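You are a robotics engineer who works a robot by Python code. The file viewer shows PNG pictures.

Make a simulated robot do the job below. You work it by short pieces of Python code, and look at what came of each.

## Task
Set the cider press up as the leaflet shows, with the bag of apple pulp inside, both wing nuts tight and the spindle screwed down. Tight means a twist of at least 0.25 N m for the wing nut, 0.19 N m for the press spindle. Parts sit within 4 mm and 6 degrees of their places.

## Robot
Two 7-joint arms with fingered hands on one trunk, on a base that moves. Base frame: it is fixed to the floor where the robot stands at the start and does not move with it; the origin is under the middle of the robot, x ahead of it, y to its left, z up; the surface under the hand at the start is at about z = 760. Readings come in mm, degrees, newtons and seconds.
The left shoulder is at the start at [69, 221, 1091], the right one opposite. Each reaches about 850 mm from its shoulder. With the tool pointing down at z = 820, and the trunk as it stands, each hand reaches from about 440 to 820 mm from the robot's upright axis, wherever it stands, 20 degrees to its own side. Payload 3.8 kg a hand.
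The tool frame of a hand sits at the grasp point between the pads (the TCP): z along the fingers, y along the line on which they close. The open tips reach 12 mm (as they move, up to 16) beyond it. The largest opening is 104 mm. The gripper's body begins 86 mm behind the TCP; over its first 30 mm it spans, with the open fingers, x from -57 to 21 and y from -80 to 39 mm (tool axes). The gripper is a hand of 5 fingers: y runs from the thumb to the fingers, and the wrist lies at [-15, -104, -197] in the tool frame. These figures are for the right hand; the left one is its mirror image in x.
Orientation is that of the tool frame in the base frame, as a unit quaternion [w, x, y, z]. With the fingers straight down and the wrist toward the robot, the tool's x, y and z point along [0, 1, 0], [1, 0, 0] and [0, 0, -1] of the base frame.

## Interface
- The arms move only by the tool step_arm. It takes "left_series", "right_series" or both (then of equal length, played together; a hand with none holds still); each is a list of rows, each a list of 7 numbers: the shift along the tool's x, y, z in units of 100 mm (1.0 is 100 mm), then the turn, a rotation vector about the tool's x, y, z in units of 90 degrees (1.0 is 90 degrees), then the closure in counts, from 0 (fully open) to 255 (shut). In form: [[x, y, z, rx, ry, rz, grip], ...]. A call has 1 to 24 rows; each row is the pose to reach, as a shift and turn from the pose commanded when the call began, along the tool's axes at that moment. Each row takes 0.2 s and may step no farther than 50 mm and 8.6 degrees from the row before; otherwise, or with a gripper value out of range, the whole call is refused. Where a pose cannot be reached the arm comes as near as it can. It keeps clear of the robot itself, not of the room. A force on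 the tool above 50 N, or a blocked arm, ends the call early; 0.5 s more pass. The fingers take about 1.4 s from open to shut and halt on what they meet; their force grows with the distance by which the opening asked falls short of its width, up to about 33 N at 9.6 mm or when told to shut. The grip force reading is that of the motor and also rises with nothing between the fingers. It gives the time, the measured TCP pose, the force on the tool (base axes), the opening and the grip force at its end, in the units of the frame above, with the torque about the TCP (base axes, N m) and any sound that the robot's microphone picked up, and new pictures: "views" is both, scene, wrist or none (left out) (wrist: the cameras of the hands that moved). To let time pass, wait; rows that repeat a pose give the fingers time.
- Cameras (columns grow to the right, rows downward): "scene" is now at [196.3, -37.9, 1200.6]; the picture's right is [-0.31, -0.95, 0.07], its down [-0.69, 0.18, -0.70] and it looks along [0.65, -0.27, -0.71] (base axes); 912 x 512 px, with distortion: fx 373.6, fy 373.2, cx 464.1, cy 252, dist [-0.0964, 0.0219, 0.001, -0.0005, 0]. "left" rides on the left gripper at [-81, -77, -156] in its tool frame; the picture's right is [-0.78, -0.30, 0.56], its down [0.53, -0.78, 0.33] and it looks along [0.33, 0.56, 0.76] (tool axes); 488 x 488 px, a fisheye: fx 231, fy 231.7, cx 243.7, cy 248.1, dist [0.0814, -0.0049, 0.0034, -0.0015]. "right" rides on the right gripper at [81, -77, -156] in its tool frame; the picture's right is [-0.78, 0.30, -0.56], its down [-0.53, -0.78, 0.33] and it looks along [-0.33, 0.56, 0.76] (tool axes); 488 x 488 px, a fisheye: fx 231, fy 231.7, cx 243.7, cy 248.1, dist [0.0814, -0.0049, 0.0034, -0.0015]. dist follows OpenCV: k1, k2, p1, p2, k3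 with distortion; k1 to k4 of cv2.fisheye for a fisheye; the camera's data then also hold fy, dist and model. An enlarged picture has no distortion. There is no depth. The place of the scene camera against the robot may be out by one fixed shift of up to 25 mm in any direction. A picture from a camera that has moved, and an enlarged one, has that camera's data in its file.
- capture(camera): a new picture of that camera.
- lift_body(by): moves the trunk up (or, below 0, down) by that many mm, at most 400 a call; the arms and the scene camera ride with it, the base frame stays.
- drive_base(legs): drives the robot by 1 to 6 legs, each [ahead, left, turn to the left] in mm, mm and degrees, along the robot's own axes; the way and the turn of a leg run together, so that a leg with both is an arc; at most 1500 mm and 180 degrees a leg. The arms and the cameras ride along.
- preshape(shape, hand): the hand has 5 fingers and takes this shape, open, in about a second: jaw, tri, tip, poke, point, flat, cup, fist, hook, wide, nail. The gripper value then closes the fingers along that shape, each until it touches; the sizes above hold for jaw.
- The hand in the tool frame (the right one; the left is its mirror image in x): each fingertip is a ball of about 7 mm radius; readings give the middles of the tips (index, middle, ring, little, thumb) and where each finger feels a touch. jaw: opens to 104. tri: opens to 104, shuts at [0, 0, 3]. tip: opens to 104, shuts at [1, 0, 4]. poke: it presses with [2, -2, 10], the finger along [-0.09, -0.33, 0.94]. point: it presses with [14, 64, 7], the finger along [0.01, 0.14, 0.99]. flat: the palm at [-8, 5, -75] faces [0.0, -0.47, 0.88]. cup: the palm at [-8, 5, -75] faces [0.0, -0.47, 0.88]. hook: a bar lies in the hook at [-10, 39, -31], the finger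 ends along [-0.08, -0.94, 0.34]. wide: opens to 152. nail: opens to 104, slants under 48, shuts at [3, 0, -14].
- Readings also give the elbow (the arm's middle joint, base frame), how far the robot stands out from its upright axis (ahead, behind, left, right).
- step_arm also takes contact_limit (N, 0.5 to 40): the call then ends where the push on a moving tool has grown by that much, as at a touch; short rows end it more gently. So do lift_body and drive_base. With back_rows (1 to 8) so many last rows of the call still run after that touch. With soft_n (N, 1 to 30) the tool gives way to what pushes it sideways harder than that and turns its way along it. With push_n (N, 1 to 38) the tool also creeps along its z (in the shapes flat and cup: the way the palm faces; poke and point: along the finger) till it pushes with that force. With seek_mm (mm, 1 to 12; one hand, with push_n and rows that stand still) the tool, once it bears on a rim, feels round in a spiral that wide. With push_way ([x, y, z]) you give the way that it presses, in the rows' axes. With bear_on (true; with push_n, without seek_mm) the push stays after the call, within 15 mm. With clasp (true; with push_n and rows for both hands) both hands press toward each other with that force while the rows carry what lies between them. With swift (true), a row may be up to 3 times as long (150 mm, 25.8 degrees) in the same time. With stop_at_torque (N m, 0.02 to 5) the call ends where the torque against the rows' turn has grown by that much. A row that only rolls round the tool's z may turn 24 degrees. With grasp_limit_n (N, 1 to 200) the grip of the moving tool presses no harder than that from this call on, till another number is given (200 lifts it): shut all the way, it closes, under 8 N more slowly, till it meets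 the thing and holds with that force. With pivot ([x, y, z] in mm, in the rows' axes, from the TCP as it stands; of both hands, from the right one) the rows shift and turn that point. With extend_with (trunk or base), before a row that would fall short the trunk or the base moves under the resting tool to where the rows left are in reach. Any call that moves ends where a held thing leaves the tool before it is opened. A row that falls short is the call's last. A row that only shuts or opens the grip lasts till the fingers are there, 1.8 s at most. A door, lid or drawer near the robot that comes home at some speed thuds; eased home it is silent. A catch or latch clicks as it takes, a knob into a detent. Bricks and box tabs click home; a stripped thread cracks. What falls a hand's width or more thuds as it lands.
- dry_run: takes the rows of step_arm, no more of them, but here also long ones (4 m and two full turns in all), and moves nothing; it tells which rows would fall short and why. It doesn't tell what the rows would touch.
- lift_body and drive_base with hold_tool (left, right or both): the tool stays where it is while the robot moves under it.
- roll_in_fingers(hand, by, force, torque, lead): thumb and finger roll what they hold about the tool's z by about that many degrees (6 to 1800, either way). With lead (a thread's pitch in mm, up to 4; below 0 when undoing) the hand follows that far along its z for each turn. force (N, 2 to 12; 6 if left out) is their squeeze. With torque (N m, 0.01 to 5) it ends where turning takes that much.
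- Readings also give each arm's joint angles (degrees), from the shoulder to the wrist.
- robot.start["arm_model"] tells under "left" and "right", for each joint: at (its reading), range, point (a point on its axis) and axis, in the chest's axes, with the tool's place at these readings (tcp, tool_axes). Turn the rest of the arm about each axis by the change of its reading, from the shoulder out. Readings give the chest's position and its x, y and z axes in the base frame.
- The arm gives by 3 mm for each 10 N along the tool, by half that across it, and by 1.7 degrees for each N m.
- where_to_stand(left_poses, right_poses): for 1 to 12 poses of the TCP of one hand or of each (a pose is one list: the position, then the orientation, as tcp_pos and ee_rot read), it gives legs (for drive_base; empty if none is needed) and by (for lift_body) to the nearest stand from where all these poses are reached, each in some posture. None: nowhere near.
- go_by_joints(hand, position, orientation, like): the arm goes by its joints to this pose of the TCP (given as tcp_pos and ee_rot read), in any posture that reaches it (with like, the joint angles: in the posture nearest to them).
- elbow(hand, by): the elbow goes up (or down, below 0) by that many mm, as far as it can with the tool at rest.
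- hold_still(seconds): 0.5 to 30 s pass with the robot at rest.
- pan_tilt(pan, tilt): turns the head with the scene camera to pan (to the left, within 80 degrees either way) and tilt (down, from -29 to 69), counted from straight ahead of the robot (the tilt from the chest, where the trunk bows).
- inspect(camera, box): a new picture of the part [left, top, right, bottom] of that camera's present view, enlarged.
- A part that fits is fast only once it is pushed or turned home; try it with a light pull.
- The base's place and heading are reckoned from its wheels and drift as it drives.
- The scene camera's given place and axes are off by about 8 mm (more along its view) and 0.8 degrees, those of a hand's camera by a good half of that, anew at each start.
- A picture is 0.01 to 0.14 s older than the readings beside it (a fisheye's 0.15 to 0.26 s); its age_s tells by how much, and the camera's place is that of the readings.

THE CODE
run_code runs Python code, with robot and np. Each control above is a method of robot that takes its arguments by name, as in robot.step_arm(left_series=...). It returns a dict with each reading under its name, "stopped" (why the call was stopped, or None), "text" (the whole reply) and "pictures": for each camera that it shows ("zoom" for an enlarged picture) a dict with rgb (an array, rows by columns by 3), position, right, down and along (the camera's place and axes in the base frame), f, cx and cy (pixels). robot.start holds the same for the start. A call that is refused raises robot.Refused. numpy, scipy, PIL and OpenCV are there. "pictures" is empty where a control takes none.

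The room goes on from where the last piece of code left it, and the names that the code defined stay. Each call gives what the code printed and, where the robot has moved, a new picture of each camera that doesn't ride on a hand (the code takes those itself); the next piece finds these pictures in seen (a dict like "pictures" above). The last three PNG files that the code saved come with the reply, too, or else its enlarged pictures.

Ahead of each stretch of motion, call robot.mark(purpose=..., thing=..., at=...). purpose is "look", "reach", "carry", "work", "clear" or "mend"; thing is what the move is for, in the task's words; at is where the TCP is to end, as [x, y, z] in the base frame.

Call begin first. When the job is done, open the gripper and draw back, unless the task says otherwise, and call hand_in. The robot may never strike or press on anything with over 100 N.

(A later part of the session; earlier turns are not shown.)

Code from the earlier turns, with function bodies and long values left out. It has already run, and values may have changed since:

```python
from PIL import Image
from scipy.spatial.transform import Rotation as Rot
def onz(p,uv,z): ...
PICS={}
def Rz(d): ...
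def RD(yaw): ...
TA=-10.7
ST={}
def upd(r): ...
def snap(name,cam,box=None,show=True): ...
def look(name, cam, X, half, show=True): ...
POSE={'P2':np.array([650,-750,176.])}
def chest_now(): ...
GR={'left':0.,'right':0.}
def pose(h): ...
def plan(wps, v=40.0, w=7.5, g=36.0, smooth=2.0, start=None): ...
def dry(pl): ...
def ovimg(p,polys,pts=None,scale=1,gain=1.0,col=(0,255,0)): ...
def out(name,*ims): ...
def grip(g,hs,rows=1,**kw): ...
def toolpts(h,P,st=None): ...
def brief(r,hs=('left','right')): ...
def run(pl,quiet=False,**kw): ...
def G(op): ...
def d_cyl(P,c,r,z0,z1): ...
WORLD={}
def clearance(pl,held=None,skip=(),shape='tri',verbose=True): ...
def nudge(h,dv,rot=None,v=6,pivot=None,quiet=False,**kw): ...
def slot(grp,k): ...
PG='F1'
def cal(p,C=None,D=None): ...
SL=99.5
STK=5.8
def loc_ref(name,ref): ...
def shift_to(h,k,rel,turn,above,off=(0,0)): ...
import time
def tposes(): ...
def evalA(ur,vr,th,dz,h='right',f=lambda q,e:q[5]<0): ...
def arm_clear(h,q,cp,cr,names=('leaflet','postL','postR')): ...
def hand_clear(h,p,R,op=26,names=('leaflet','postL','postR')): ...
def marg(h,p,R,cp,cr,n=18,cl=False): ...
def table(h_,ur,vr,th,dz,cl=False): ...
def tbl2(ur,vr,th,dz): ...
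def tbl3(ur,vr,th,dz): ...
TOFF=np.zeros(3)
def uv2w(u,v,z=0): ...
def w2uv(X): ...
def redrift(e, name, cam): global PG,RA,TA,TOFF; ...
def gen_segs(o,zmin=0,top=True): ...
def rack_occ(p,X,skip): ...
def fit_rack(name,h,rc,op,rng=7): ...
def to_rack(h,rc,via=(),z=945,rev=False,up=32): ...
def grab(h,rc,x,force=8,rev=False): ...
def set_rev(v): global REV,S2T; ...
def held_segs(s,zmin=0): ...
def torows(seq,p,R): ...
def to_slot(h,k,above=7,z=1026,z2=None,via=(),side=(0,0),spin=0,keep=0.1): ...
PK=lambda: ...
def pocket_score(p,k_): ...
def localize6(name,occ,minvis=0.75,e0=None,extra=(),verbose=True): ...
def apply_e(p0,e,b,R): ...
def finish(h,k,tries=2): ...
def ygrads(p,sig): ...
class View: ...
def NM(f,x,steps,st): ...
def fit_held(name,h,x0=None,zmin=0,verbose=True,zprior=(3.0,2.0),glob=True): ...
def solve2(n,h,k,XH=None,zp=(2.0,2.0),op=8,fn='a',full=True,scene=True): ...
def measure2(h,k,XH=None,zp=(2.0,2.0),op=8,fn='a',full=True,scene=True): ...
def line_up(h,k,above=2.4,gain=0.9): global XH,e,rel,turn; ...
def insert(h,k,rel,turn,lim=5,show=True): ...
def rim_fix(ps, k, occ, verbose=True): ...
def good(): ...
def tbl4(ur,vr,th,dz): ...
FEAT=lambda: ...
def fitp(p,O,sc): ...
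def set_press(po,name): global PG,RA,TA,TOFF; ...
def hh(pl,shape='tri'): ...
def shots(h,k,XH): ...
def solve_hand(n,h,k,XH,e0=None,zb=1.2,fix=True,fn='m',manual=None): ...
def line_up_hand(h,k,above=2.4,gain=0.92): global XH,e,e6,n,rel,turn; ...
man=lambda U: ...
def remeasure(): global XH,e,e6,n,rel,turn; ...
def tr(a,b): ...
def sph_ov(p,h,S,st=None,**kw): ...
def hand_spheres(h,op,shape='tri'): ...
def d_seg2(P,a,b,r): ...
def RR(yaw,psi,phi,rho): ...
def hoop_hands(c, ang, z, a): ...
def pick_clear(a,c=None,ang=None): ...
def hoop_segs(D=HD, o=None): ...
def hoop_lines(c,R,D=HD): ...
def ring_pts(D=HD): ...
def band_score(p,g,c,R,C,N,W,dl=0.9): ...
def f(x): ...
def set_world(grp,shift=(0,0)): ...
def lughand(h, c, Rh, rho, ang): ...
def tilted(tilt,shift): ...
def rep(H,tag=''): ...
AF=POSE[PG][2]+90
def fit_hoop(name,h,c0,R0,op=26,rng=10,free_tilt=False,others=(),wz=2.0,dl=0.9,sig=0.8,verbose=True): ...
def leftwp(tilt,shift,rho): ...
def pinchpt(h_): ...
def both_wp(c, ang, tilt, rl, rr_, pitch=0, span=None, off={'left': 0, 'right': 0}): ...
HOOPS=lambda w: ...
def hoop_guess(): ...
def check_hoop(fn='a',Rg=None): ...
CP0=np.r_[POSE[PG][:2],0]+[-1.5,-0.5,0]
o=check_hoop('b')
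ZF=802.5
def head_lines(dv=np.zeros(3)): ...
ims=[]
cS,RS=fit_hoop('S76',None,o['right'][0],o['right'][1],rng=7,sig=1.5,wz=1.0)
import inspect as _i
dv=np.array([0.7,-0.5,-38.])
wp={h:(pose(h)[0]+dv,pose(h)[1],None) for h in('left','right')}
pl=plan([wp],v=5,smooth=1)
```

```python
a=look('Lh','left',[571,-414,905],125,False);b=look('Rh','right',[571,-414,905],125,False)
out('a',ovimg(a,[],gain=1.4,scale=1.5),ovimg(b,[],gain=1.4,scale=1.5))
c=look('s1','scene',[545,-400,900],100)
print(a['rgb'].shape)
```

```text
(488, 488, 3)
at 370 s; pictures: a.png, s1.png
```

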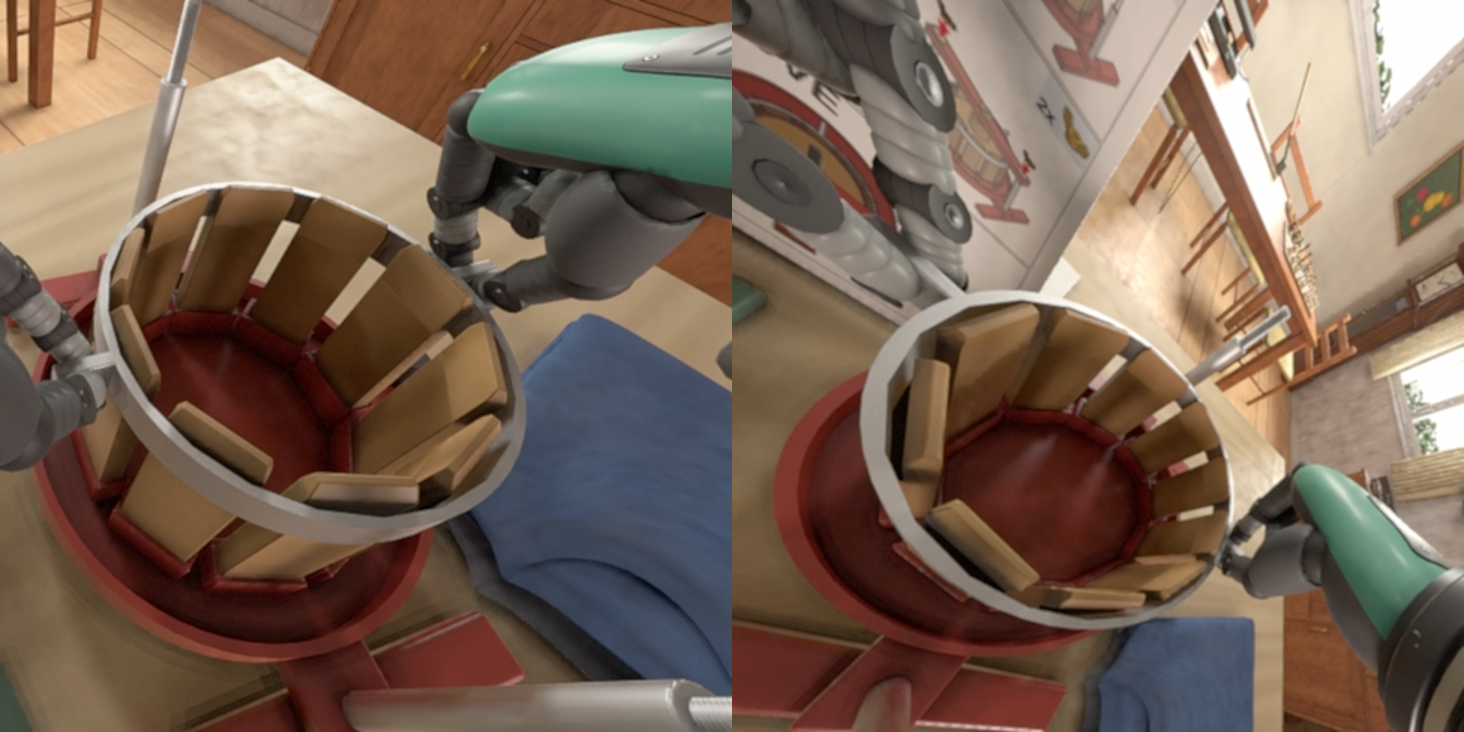

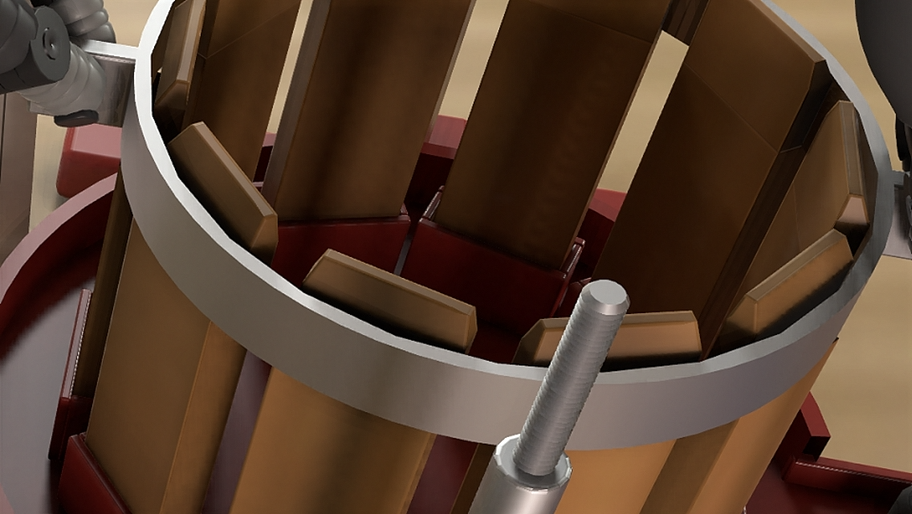

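```python
a=look('bag','scene',uv2w(638,-54,840),130,False);b=look('plate','scene',uv2w(477,-63,800),130,False)
out('a',a['rgb'],b['rgb'])
print([k for k in PICS if 'leaf' in k.lower() or 'lf' in k.lower()])
print(list(PICS)[:60])
import os;print(sorted(os.listdir('.')))
```

```text
['lf5', 'lfA']
['L0a', 'L0b', 'R0a', 'L0c', 'R0c', 'R0d', 'S1a', 'L0d', 'R0e', 'S0m', 'S2a', 'L2', 'R2', 'L2a', 'R2a', 'S2b', 'S2', 'L3', 'R3', 'L3a', 'R3a', 'S2c', 'L3b', 'R3b', 'R3c', 'L3t', 'R3t', 'R3u', 'S3r', 'S3l', 'L4', 'R4', 'L5', 'R5', 'L6', 'R6', 'L7', 'R7', 'S4a', 'L8', 'R8', 'L8c', 'S4c', 'L9', 'R9', 'S5r', 'S5l', 'R9l', 'R9o', 'S6', 'S6b', 'S6c', 'S7', 'L10', 'R10', 'L11', 'R11', 'L12', 'R12', 'L13']
['.link', '.mark', '.new', '.shown', 'L0a.png', 'L0b.png', 'L0c.png', 'L0d.png', 'L2.png', 'L2a.png', 'L3.png', 'L3a.png', 'L3b.png', 'R0a.png', 'R0c.png', 'R0d.png', 'R0e.png', 'R2.png', 'R2a.png', 'R3.png', 'R3a.png', 'R3b.png', 'R3c.png', 'S0m.png', 'S10.png', 'S11.png', 'S13.png', 'S14.png', 'S17a.png', 'S17b.png', 'S17c.png', 'S17d.png', 'S17e.png', 'S17f.png', 'S1a.png', 'S24a.png', 'S24b.png', 'S24c.png', 'S2a.png', 'S2b.png', 'S4a.png', 'S4c.png', 'S6.png', 'S6b.png', 'S6c.png', 'S9.png', 'a.png', 'b.png', 'c.png', 'left.png', 'm.png', 'mL53.png', 'mL54.png', 'mL55.png', 'now.json', 'o.png', 'ov.png', 'pics', 'printed.txt', 'right.png', 's0.png', 's1.png', 'solve2_src.py', 'z0.png', 'z1.png', 'z2.png']
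at 370 s; pictures: a.png
```

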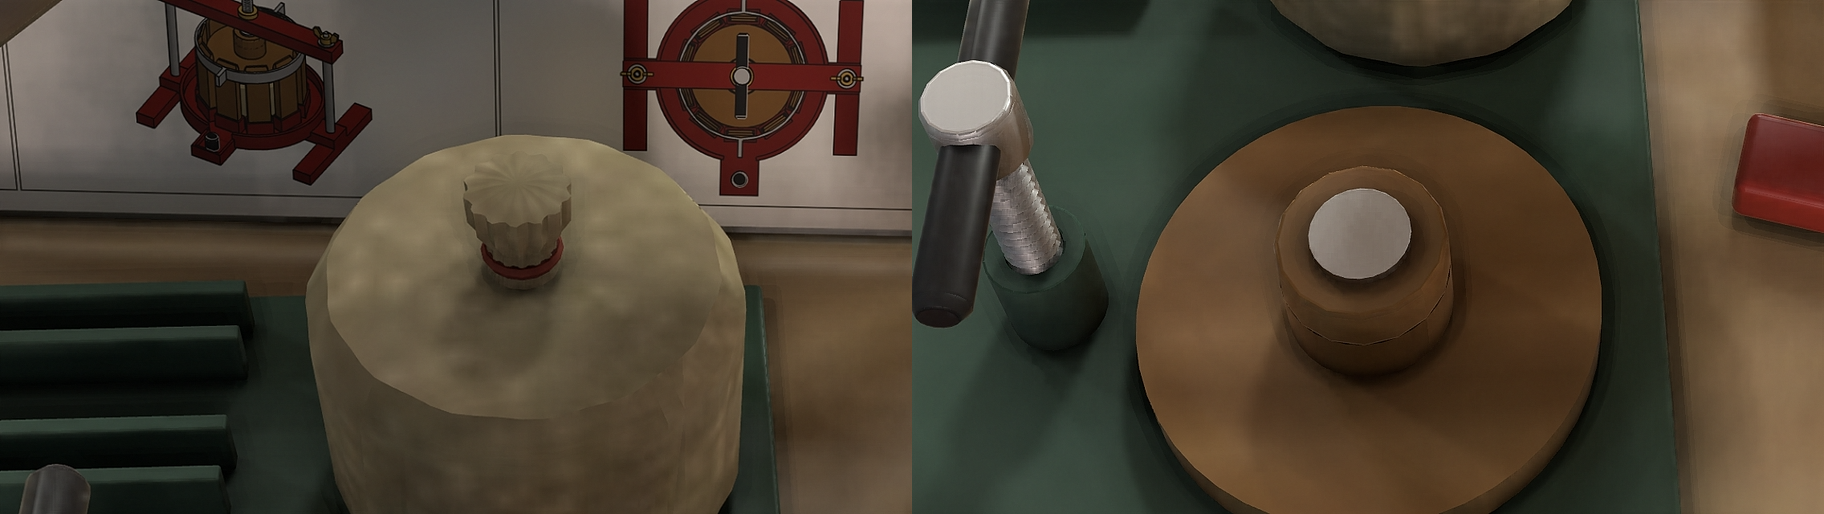

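```python
out('a',ovimg(PICS['lfA'],[],scale=1.5,gain=1.2));print(PICS['lfA']['rgb'].shape)
print([k for k in PICS if k.startswith('S17') or k.startswith('S24') or k.startswith('z')])
```

```text
(514, 912, 3)
['S17a', 'S17b', 'S17c', 'S17d', 'S17e', 'S17f', 'S24a', 'S24b', 'S24c']
at 370 s; pictures: a.png
```

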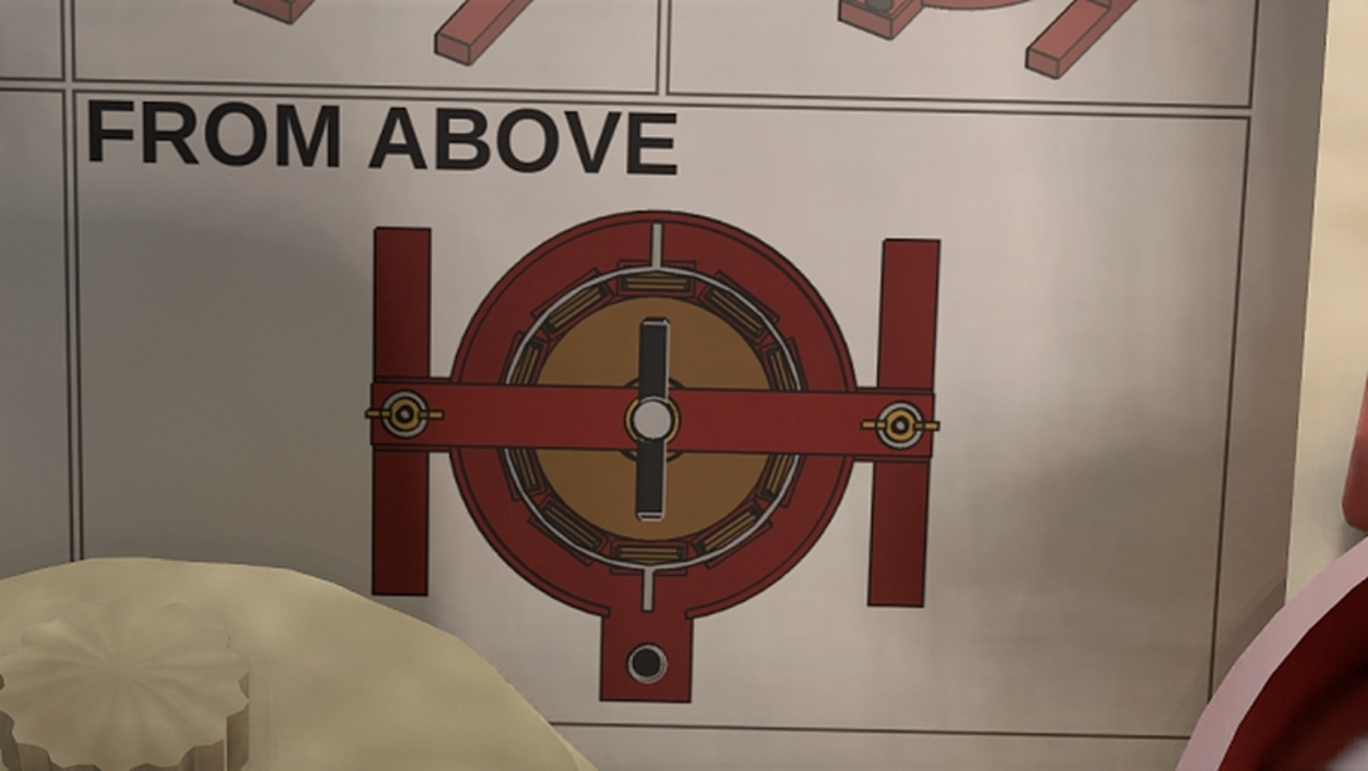

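```python
def circ(c,r,z,n=49):
    t=np.linspace(0,2*np.pi,n);return np.c_[c[0]+r*np.cos(t),c[1]+r*np.sin(t),0*t+z]
pb=cal(PICS['bag']);pp=cal(PICS['plate'])
print(uv2w(638,-54,888),onz(pb,[517,185],888),onz(pb,[517,185],885),onz(pb,[523,276],850))
print(uv2w(477,-63,822.7),onz(pp,[1360-912,233],822.7))
cb=uv2w(638,-54,0);cp_=uv2w(477,-63,0)
out('a',ovimg(pb,[circ(cb,14.5,885),circ(cb,11,860),circ(cb,56,850),circ(cb,62,840),circ(cb,62,776)],gain=1.3),ovimg(pp,[circ(cp_,12,822.7),circ(cp_,21,821),circ(cp_,62,782),circ(cp_,62,766.4),circ(cp_,21,782)],gain=1.3))
cp,cr=chest_now()
for yaw in(-30,-15,0,15,30,45,60,75):
    print(yaw,[round(marg('right',np.r_[c[:2],z],RD(yaw),cp,cr)) for c,z in((cb,865),(cb,1050),(POSE[PG],1050),(POSE[PG],900),(cp_,810),(cp_,1000),(POSE[PG],930))])
print(list(WORLD))
```

```text
[ 618.7  -164.33  888.  ] [ 600.2  -180.51  888.  ] [ 603.37 -180.81  885.  ] [ 604.5  -180.53  850.  ]
[ 458.62 -144.91  822.7 ] [ 461.79 -142.52  822.7 ]
-30 [36, 27, 24, 30, 22, 22, 29]
-15 [36, 38, 30, 29, 25, 17, 28]
0 [47, 36, 31, 31, 22, 14, 30]
15 [48, 46, 35, 34, 20, 12, 33]
30 [50, 49, 40, 39, 21, 13, 38]
45 [54, 50, 46, 46, 23, 15, 45]
60 [60, 49, 44, 51, 27, 19, 50]
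75 [57, 42, 37, 43, 32, 24, 42]
['postL', 'postR', 'tray', 'leaflet', 'bag', 'plate', 'spindle', 'beam', 'cloth', 'tub', 'rack', 'placed']
at 370 s; pictures: a.png
```

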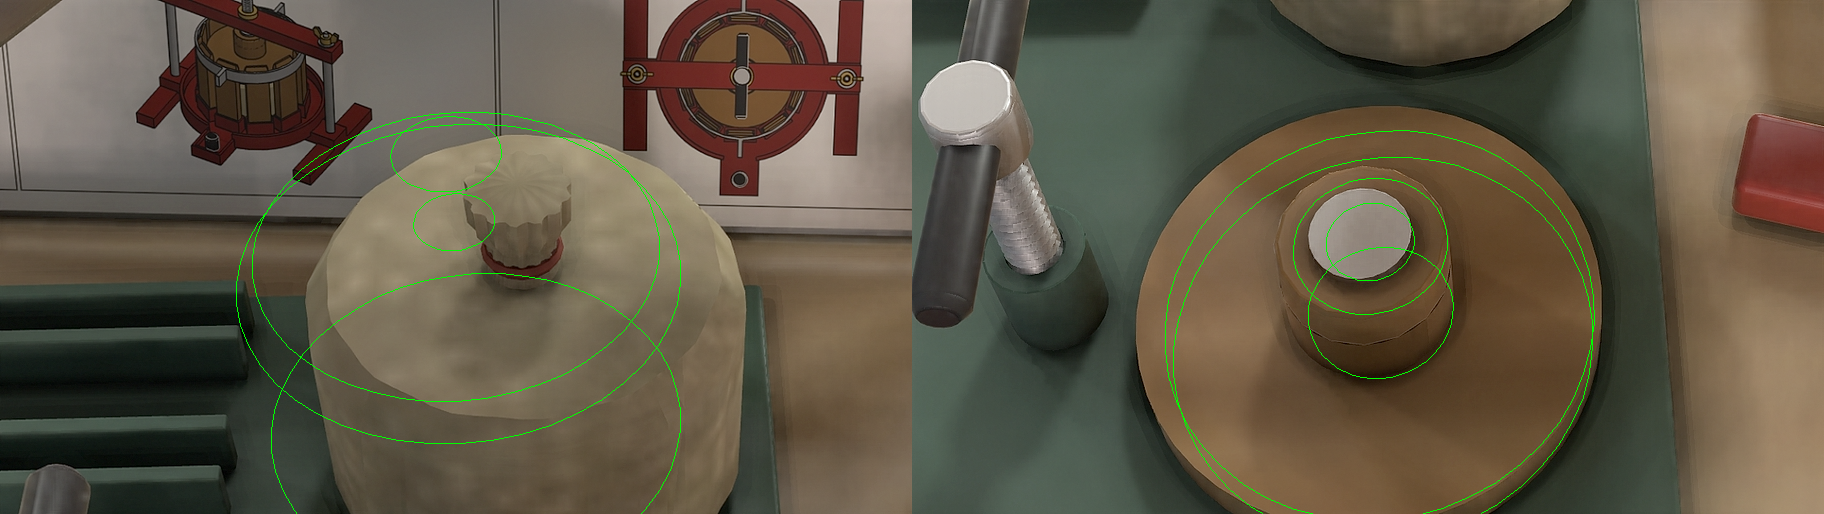

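```python
cb=np.array([603.5,-180.7,0]);print(w2uv(cb),w2uv(np.array([461.8,-142.5,0])))
p0=dict(robot.start['pictures']['scene']);p0['cam']='scene';p0['st']=robot.start
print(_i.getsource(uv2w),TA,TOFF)
u,v=w2uv(cb)[:2];c0=Rz(-10.12)@[u,v,0]
full=snap('full','scene',None,False)
im0=ovimg(p0,[circ(c0,14.5,885),circ(c0,56,850),circ(c0,62,776)],scale=2);im1=ovimg(cal(full),[circ(cb,14.5,885),circ(cb,56,850),circ(cb,62,776)],scale=2)
Image.fromarray(np.vstack([im0[200:900,400:1500],im1[200:900,400:1500]])).save('a.png')
```

```text
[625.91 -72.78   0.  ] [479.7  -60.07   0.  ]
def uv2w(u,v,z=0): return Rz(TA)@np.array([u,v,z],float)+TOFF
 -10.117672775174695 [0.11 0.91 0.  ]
at 370 s; pictures: a.png
```

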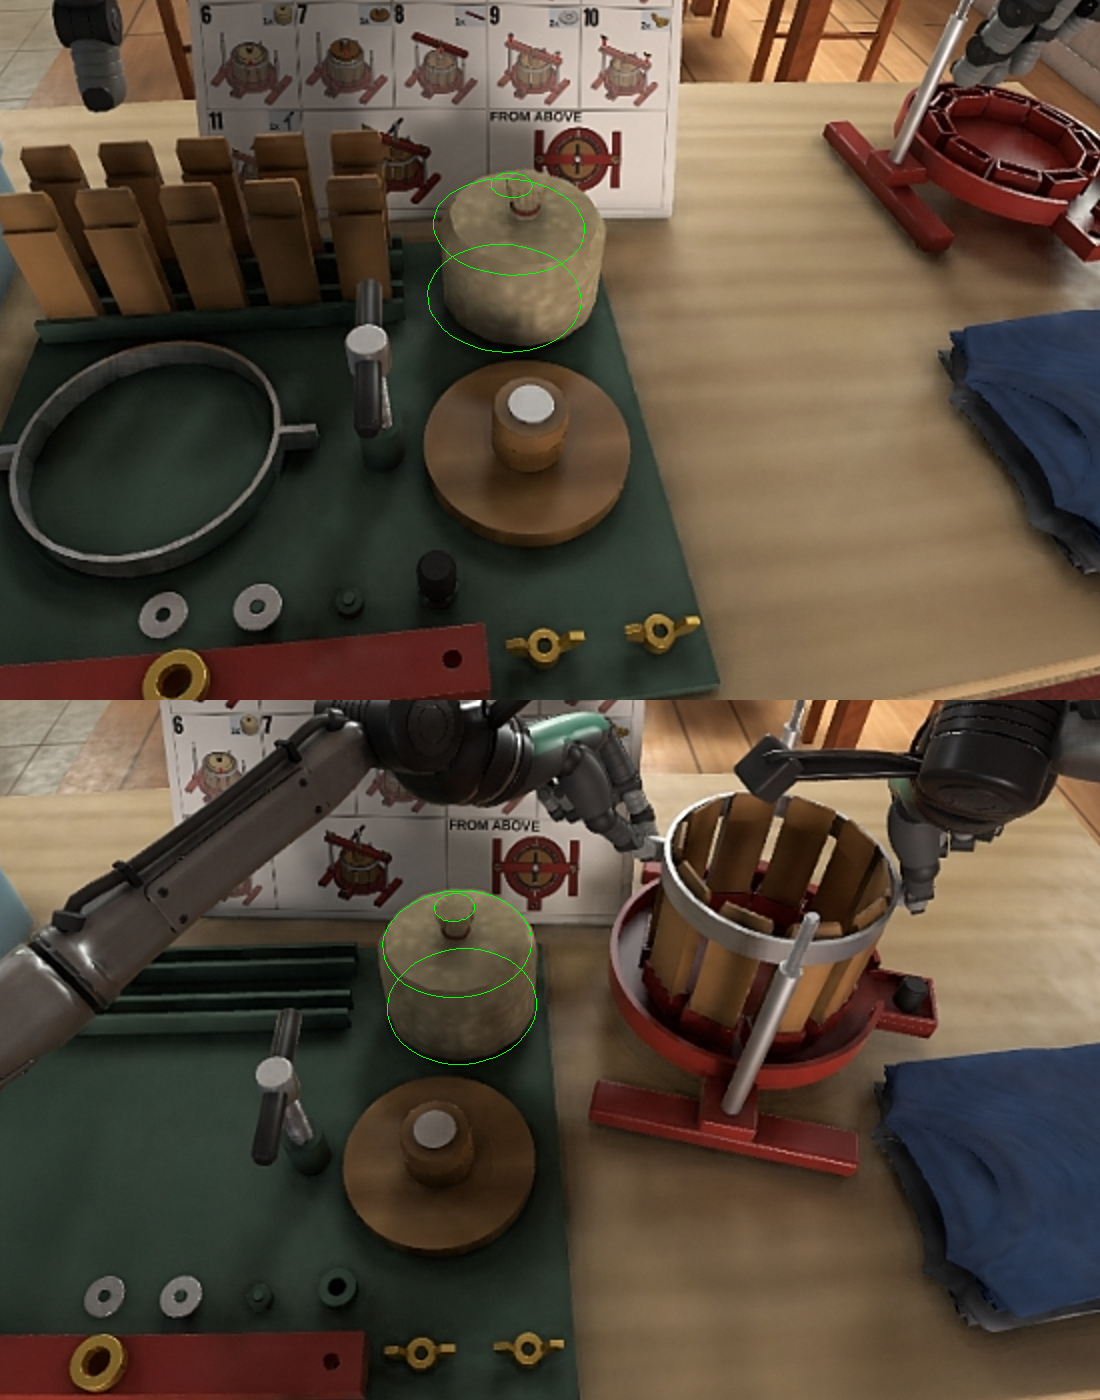

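```python
CB=np.array([603.5,-180.7,0]);CPL=np.array([461.8,-142.5,0])
WORLD['bag']=lambda P:np.minimum(d_cyl(P,CB,63,760,850),d_cyl(P,CB,15,760,887))
WORLD['plate']=lambda P:np.minimum(d_cyl(P,CPL,67,760,783),d_cyl(P,CPL,25,760,823))
CC=np.r_[POSE[PG][:2],0]
def d_ring(P,c,r0,r1,z0,z1):
    r=np.linalg.norm(P[:,:2]-c[:2],axis=1);a=np.abs(r-(r0+r1)/2)-(r1-r0)/2;b=np.abs(P[:,2]-(z0+z1)/2)-(z1-z0)/2
    return np.hypot(np.maximum(a,0),np.maximum(b,0))+np.minimum(np.maximum(a,b),0)
WORLD['placed']=lambda P:d_ring(P,CC,69,84,800,927)
pL,RL=pose('left');pR,RR=pose('right');g=G(22)
PARK=(np.array([400,380,1010.]),RD(20))
Rm=lambda A,B,t:A@Rot.from_rotvec(Rot.from_matrix(A.T@B).as_rotvec()*t).as_matrix()
wps=[{'left':(pL+[0,10,50],RL,g),'right':(pR+[0,0,50],RR,g),'v':25},
     {'left':(pL+[-30,130,100],Rm(RL,PARK[1],0.2),g),'right':(pR+[25,30,115],Rm(RR,RD(45),0.25),g)},
     {'left':(np.array([500,80,1030.]),Rm(RL,PARK[1],0.6),g),'right':(np.array([590,-320,1030.]),Rm(RR,RD(45),0.7),g)},
     {'left':(*PARK,g),'right':(CB+[0,0,945],RD(45),g)}]
GRs=dict(GR);GR['left']=GR['right']=g
pl=plan(wps);GR.update(GRs)
clearance(pl,shape='tip');hh(pl,'tip');r=dry(pl)
```

```text
clear: r-placed 1@1[  1 -26 -17] | l-placed 6@1[-2 18  3] | r-bag 48@23[  1 -18   3] | r-postL 52@1[  86  -86 -168] | l-leaflet 59@1[ 46  20 -86]
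hands apart 67@0
23 rows; every row is in reach
left fingertips at the last pose, as now bent (base frame): [[409.0, 379.0, 1007.0], [397.0, 386.0, 1069.0], [390.0, 401.0, 1077.0], [386.0, 412.0, 1082.0], [394.0, 375.0, 1008.0]]
right fingertips at the last pose, as now bent (base frame): [[607.0, -177.0, 941.0], [609.0, -191.0, 1003.0], [619.0, -204.0, 1010.0], [627.0, -213.0, 1016.0], [597.0, -189.0, 942.0]]
at 370 s; pictures: scene
```

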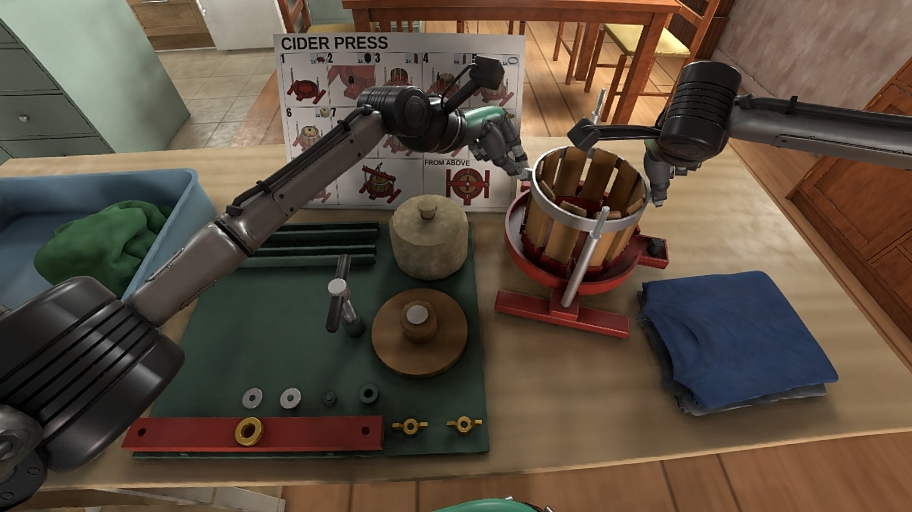

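```python
robot.mark(purpose='clear',thing='hoop',at=list(pR+[0,0,50]))
r=grip(g,['left','right'])
wps[0]['right']=(pR+[-3,-6,50],RR,g)
pl=plan(wps);clearance(pl,shape='tip')
robot.mark(purpose='reach',thing='bag of apple pulp',at=list(CB+[0,0,945]))
r=run(pl)
r=upd(robot.preshape(shape='tri',hand='right'));GR['right']=0;brief(r,['right'])
time.sleep(0.3)
a=look('Rb','right',CB+[0,0,860],100,False);b=look('Sb','scene',CB+[0,0,880],130,False)
bl=lambda c,z0=766.4:[circ(c,14.5,z0+118.6),circ(c,11,z0+93.6),circ(c,56,z0+83.6),circ(c,62,z0+10)]
out('a',ovimg(cal(a),bl(CB),gain=1.3,scale=1.4),ovimg(cal(b),bl(CB),gain=1.3,scale=1.2))
c=look('s0','scene',[571,-414,900],200)
```

```text
t=372.1 stopped=None
 left: [ 614.2 -325.   916.7] yaw -25.5 z[-0.24 -0.6  -0.77] F[0.5, -0.1, 0.6] T[0.02, -0.01, 0.04] open 22.2 gf 0.1 q[ 67  -2 -61  60  67 -44  29] elb[ 339   78 1034]
 right: [ 529.3 -503.8  914.4] yaw -25.7 z[-0.09 -0.31 -0.95] F[0.3, -0.5, -0.3] T[-0.02, 0.01, -0.01] open 23.4 gf 0.0 q[ 100   77 -105  119   41  -84   71] elb[ 194 -615 1164]
 {'left_mean force': [-0.18, -0.56, 0.11], 'right_mean force': [-0.04, 0.69, 0.08]}
clear: r-placed 3@1[  1 -26 -17] | l-placed 7@1[-2 18  3] | r-bag 48@23[  1 -18   3] | r-postL 51@1[  86  -86 -168] | l-leaflet 58@1[ 46  20 -86]
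t=377.6 stopped=None
 left: [ 402.5  379.7 1011.5] yaw 19.8 z[-0.01 -0.   -1.  ] F[-0.5, 1.4, 0.2] T[0.0, 0.0, -0.02] open 22.3 gf 0.2 q[ 60 122 -57 125  85 -48  35] elb[ -24  362 1257]
 right: [ 606.2 -180.   944.2] yaw 45.0 z[-0.  0. -1.] F[0.0, 0.4, -0.2] T[-0.01, -0.01, -0.02] open 23.3 gf 0.1 q[ 98  45 -95  98  83 -50  13] elb[ 329 -514 1165]
t=378.4 stopped=None
 right: [ 606.1 -180.2  944.3] yaw 45.0 z[-0.  0. -1.] F[0.6, -0.4, -0.2] T[0.02, -0.03, -0.02] open 99.7 gf 0.0 q[ 98  45 -95  98  83 -50  13] elb[ 329 -514 1165]
at 378 s; pictures: scene, a.png, s0.png
```

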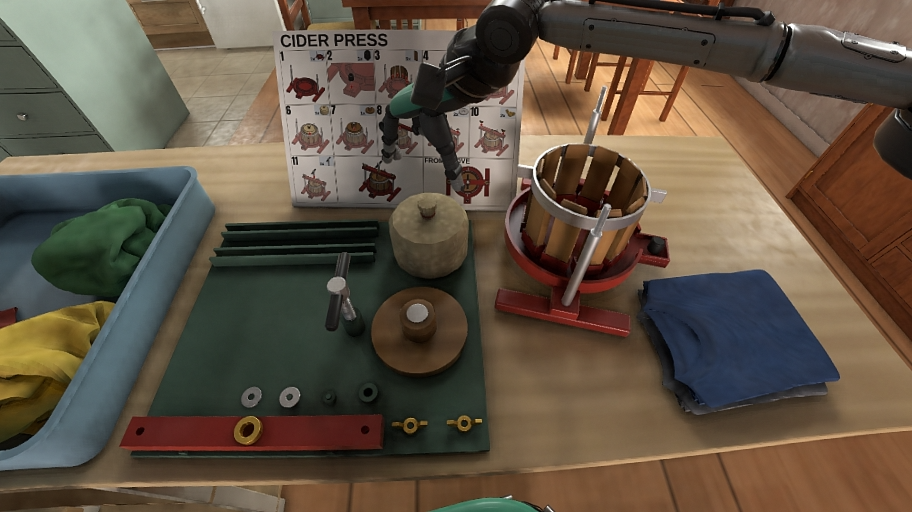

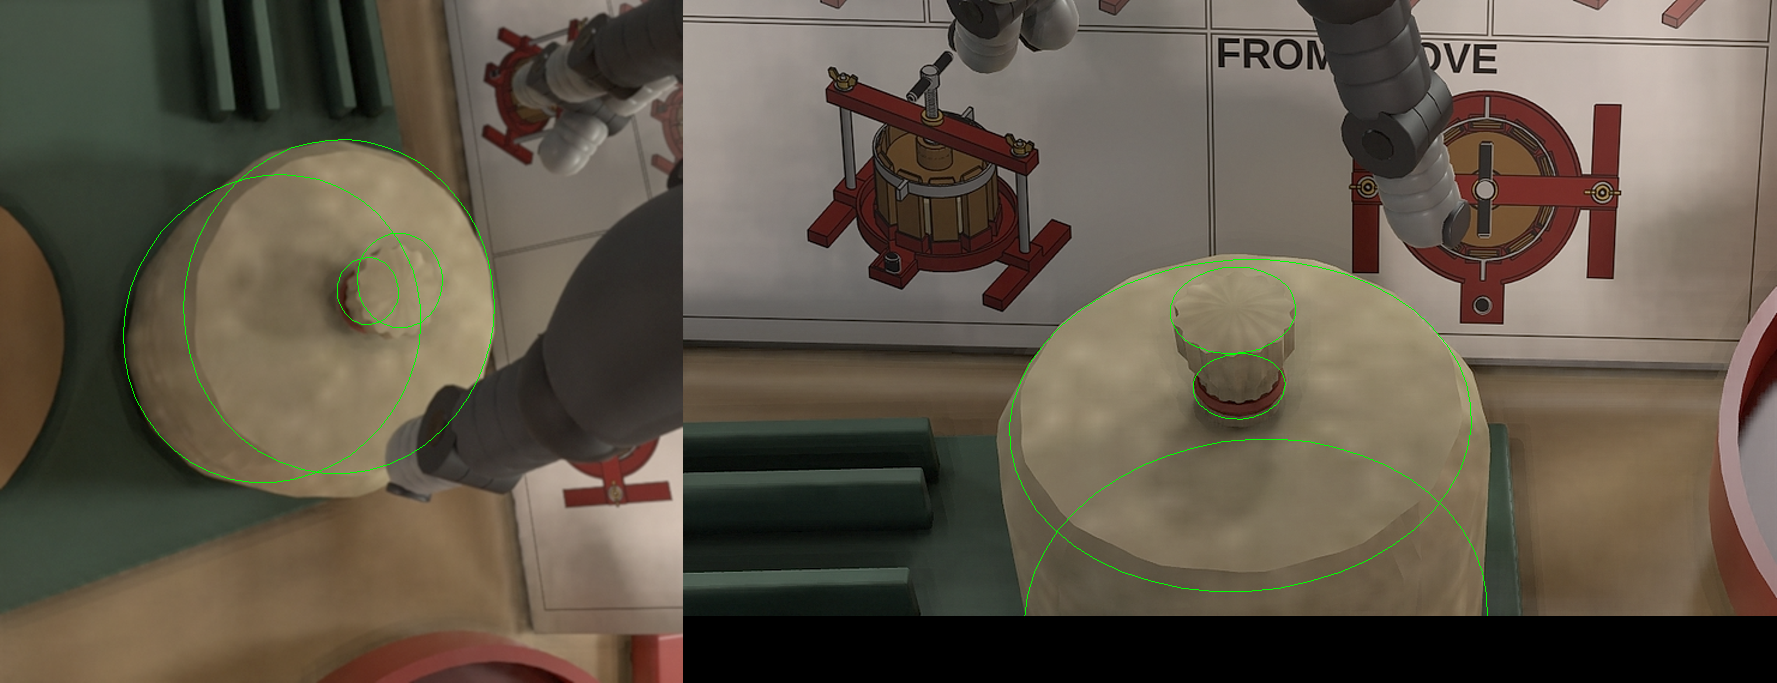

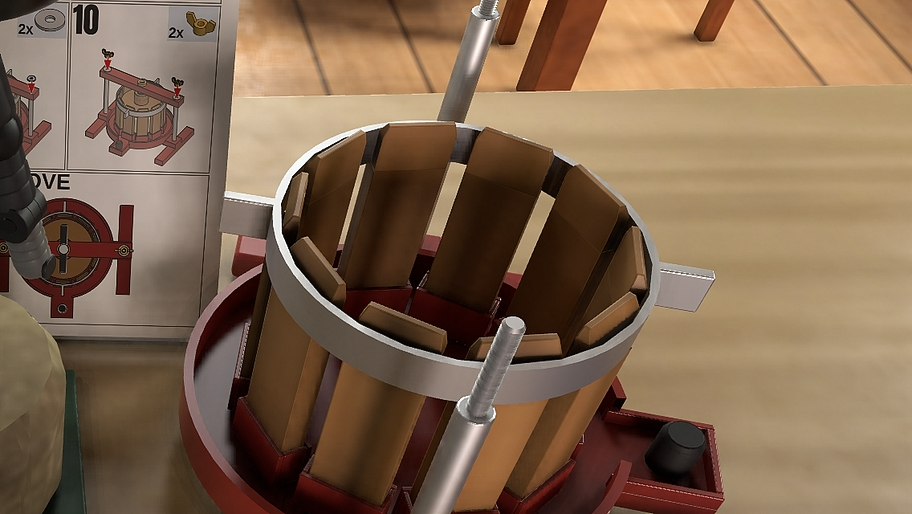

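```python
a=look('Rb','right',CB+[0,0,872],36,False);b=look('Sb','scene',CB+[0,0,872],45,False)
out('a',ovimg(cal(a),bl(CB),gain=1.3,scale=1.4),ovimg(cal(b),bl(CB),gain=1.3,scale=1.0))
c=look('Sf','scene',CB+[0,0,945],110,False)
tips=np.array(ST['right_fingertips']);print(tips)
S=np.c_[tips,np.full(5,7.)]
out('b',ovimg(cal(PICS['s0']),hoop_lines(np.r_[POSE[PG][:2],922],Rz(AF)),gain=1.2),ovimg(cal(c),[circ(t,7,t[2]) for t in tips] if tips[:,2].min()>500 else [circ(t,7,t[2]) for t in toolpts('right',tips)],gain=1.3))
```

```text
[[  7.5  54.5   3.6]
 [ -7.7  53.2   4.2]
 [-24.4  -7.5 -55. ]
 [-37.2  -8.  -61.9]
 [ -0.7 -59.5   1.3]]
at 378 s; pictures: a.png, b.png
```

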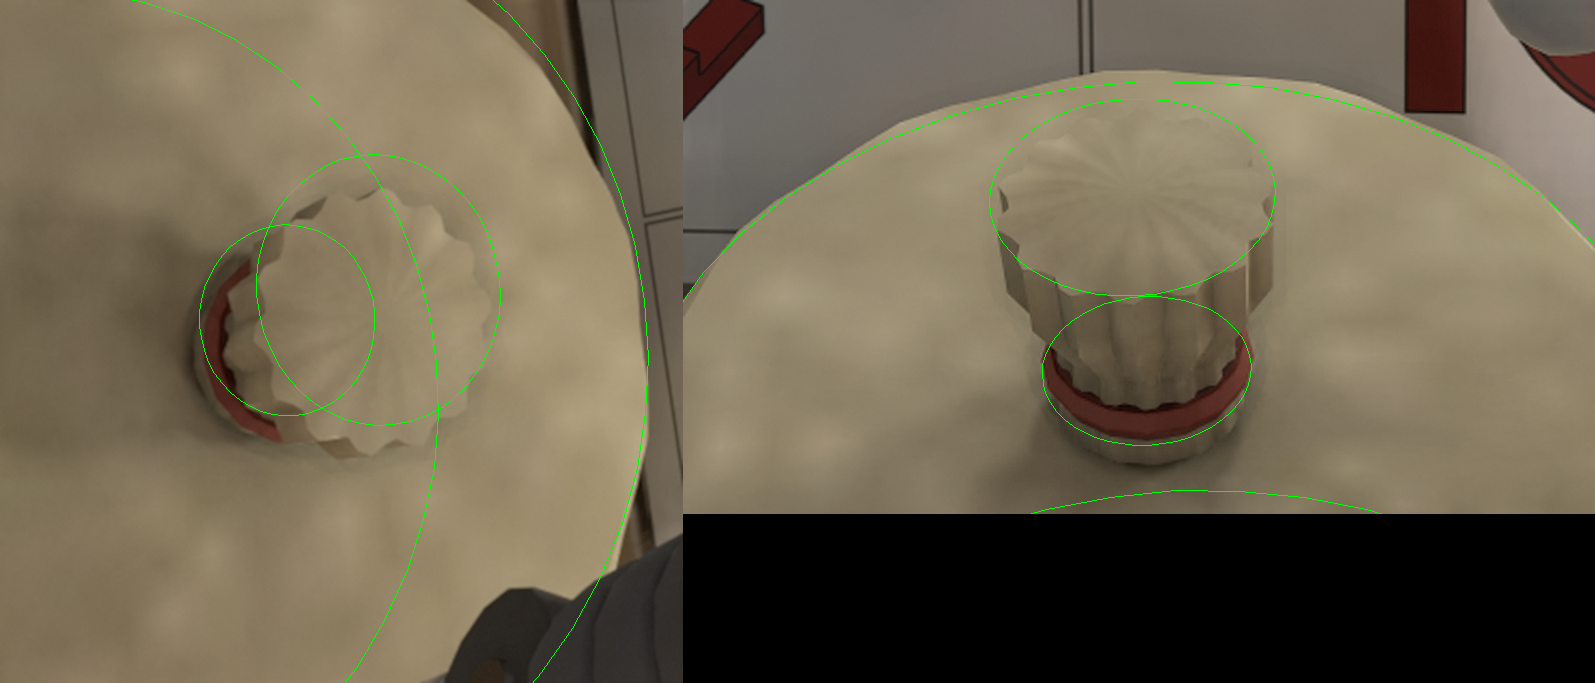

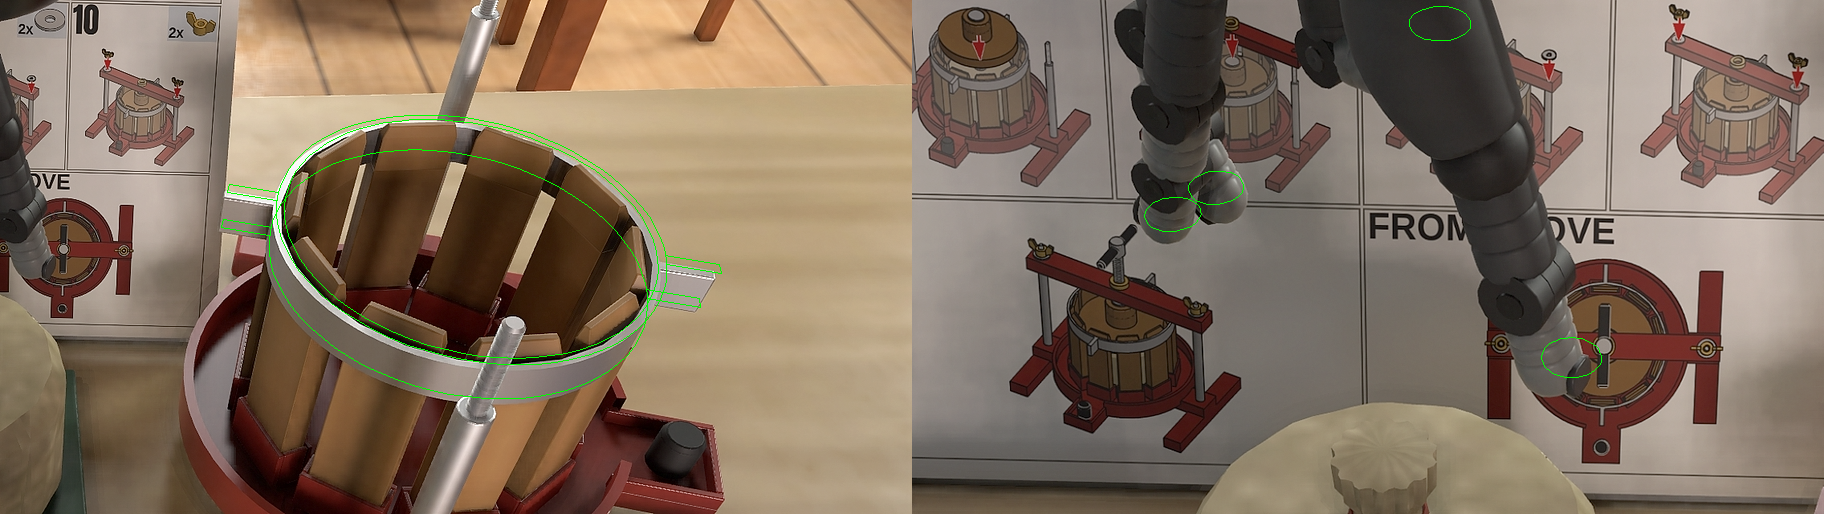

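```python
ka=onz(cal(a),np.array([375,320])/1.4,885);kb=onz(cal(b),[1135-683,195],885);print(ka,kb)
for z in(882,885,888): print(z,onz(cal(a),np.array([375,320])/1.4,z),onz(cal(b),[1135-683,195],z))
K=ka.copy();K[2]=870.5
robot.mark(purpose='reach',thing='bag of apple pulp',at=list(K))
pl=plan([{'right':(K+[0,0,30],RD(45),G(62)),'v':25},{'right':(K,RD(45),G(46)),'v':15}])
r=run(pl)
time.sleep(0.3)
a=look('Rb','right',K,50,False);b=look('Sb','scene',K,65,False)
out('a',ovimg(cal(a),bl(ka),gain=1.3,scale=1.4,pts=[pose('right')[0]]),ovimg(cal(b),bl(ka),gain=1.3,scale=1.0,pts=toolpts('right',ST['right_fingertips'])))
```

```text
[ 601.47 -183.73  885.  ] [ 603.58 -180.95  885.  ]
882 [ 602.96 -183.81  882.  ] [ 606.77 -181.25  882.  ]
885 [ 601.47 -183.73  885.  ] [ 603.58 -180.95  885.  ]
888 [ 599.98 -183.64  888.  ] [ 600.4  -180.65  888.  ]
t=380.4 stopped=None
 right: [ 601.8 -182.8  871. ] yaw 45.1 z[-0. -0. -1.] F[0.5, -0.8, -0.4] T[0.03, -0.03, -0.04] open 46.7 gf 0.0 q[ 90  44 -97  96  76 -43  14] elb[ 329 -513 1137]
at 380 s; pictures: scene, a.png
```

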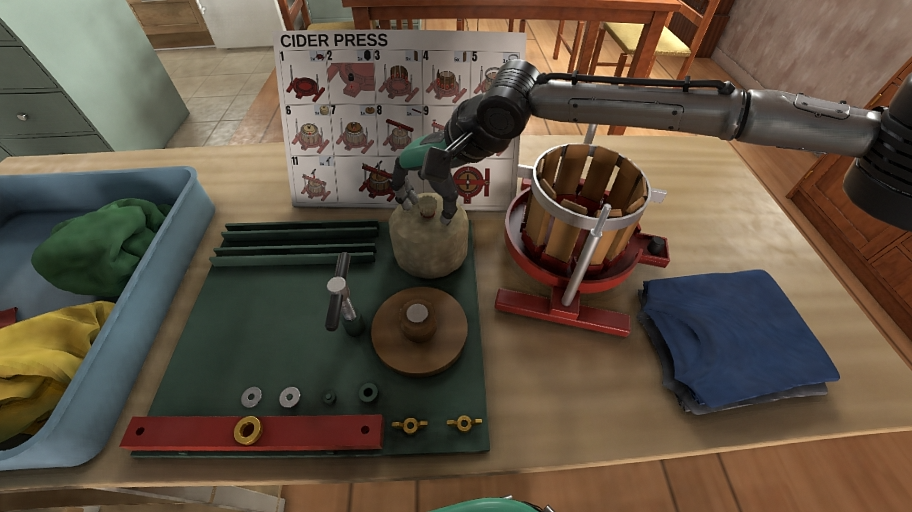

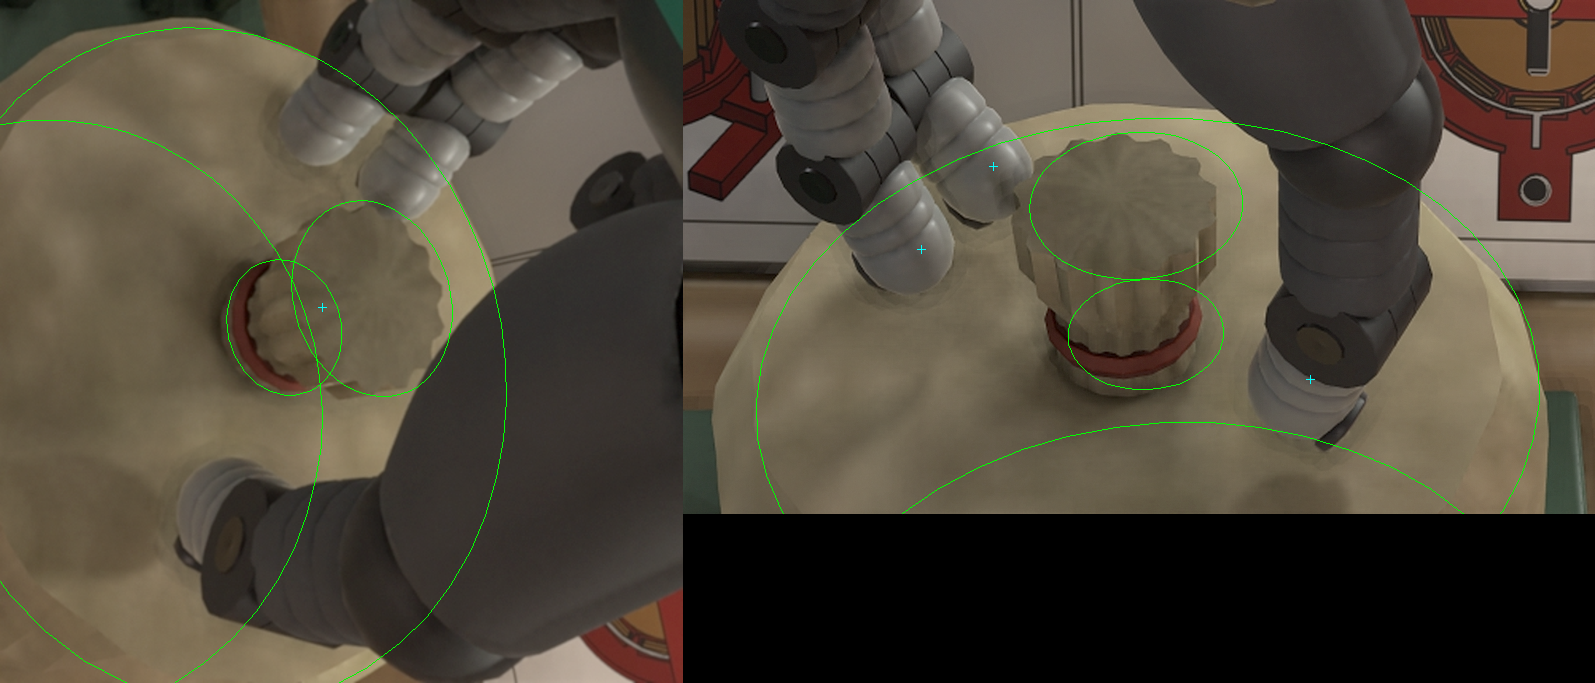

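```python
r=grip(255,['right'],grasp_limit_n=18)
print(ST['right_fingertips'])
robot.mark(purpose='carry',thing='bag of apple pulp',at=list(CC+[0,0,1035]))
r=nudge('right',[0,0,30],v=12)
print(ST['right_fingertips'])
time.sleep(0.3)
a=look('Rb','right',pose('right')[0]-[0,0,30],100,False);b=look('Sb','scene',pose('right')[0]-[0,0,40],150,False)
out('a',ovimg(cal(a),[],gain=1.3,scale=1.2),ovimg(cal(b),[],gain=1.3,scale=1.0))
```

```text
t=383.2 stopped=None
 right: [ 601.1 -183.8  869. ] yaw 45.1 z[-0.01 -0.   -1.  ] F[-1.5, 0.5, -3.1] T[0.06, -0.01, 0.04] open 14.5 gf 17.6 q[ 90  45 -97  96  76 -43  14] elb[ 327 -512 1136]
 {'left_mean force': [0.03, -0.17, -0.06], 'right_mean force': [0.0, 0.53, -0.28], 'right_touch': [[4.6, 10.9, -1.2], [-7.7, 12.7, 0.8], None, None, [-0.7, -8.2, -1.8]]}
[[8.3, 12.7, 4.2], [-8.7, 17.4, 2.9], [-24.9, -5.3, -64.9], [-36.8, -5.9, -70.2], [0.1, -12.7, 1.6]]
t=384.9 stopped=None
 right: [ 601.  -183.4  902.4] yaw 44.9 z[-0. -0. -1.] F[0.4, 0.6, -8.2] T[0.05, 0.01, -0.03] open 14.4 gf 17.8 q[ 93  45 -96  98  78 -46  14] elb[ 324 -514 1150]
 {'right_touch': [[6.1, 10.9, -1.6], [-8.9, 12.6, 1.4], None, None, [-0.1, -9.0, -3.3]]}
[[8.3, 12.7, 4.2], [-9.5, 16.6, 4.2], [-24.9, -5.3, -64.9], [-36.8, -5.9, -70.2], [-0.2, -12.3, 1.7]]
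at 385 s; pictures: scene, a.png
```

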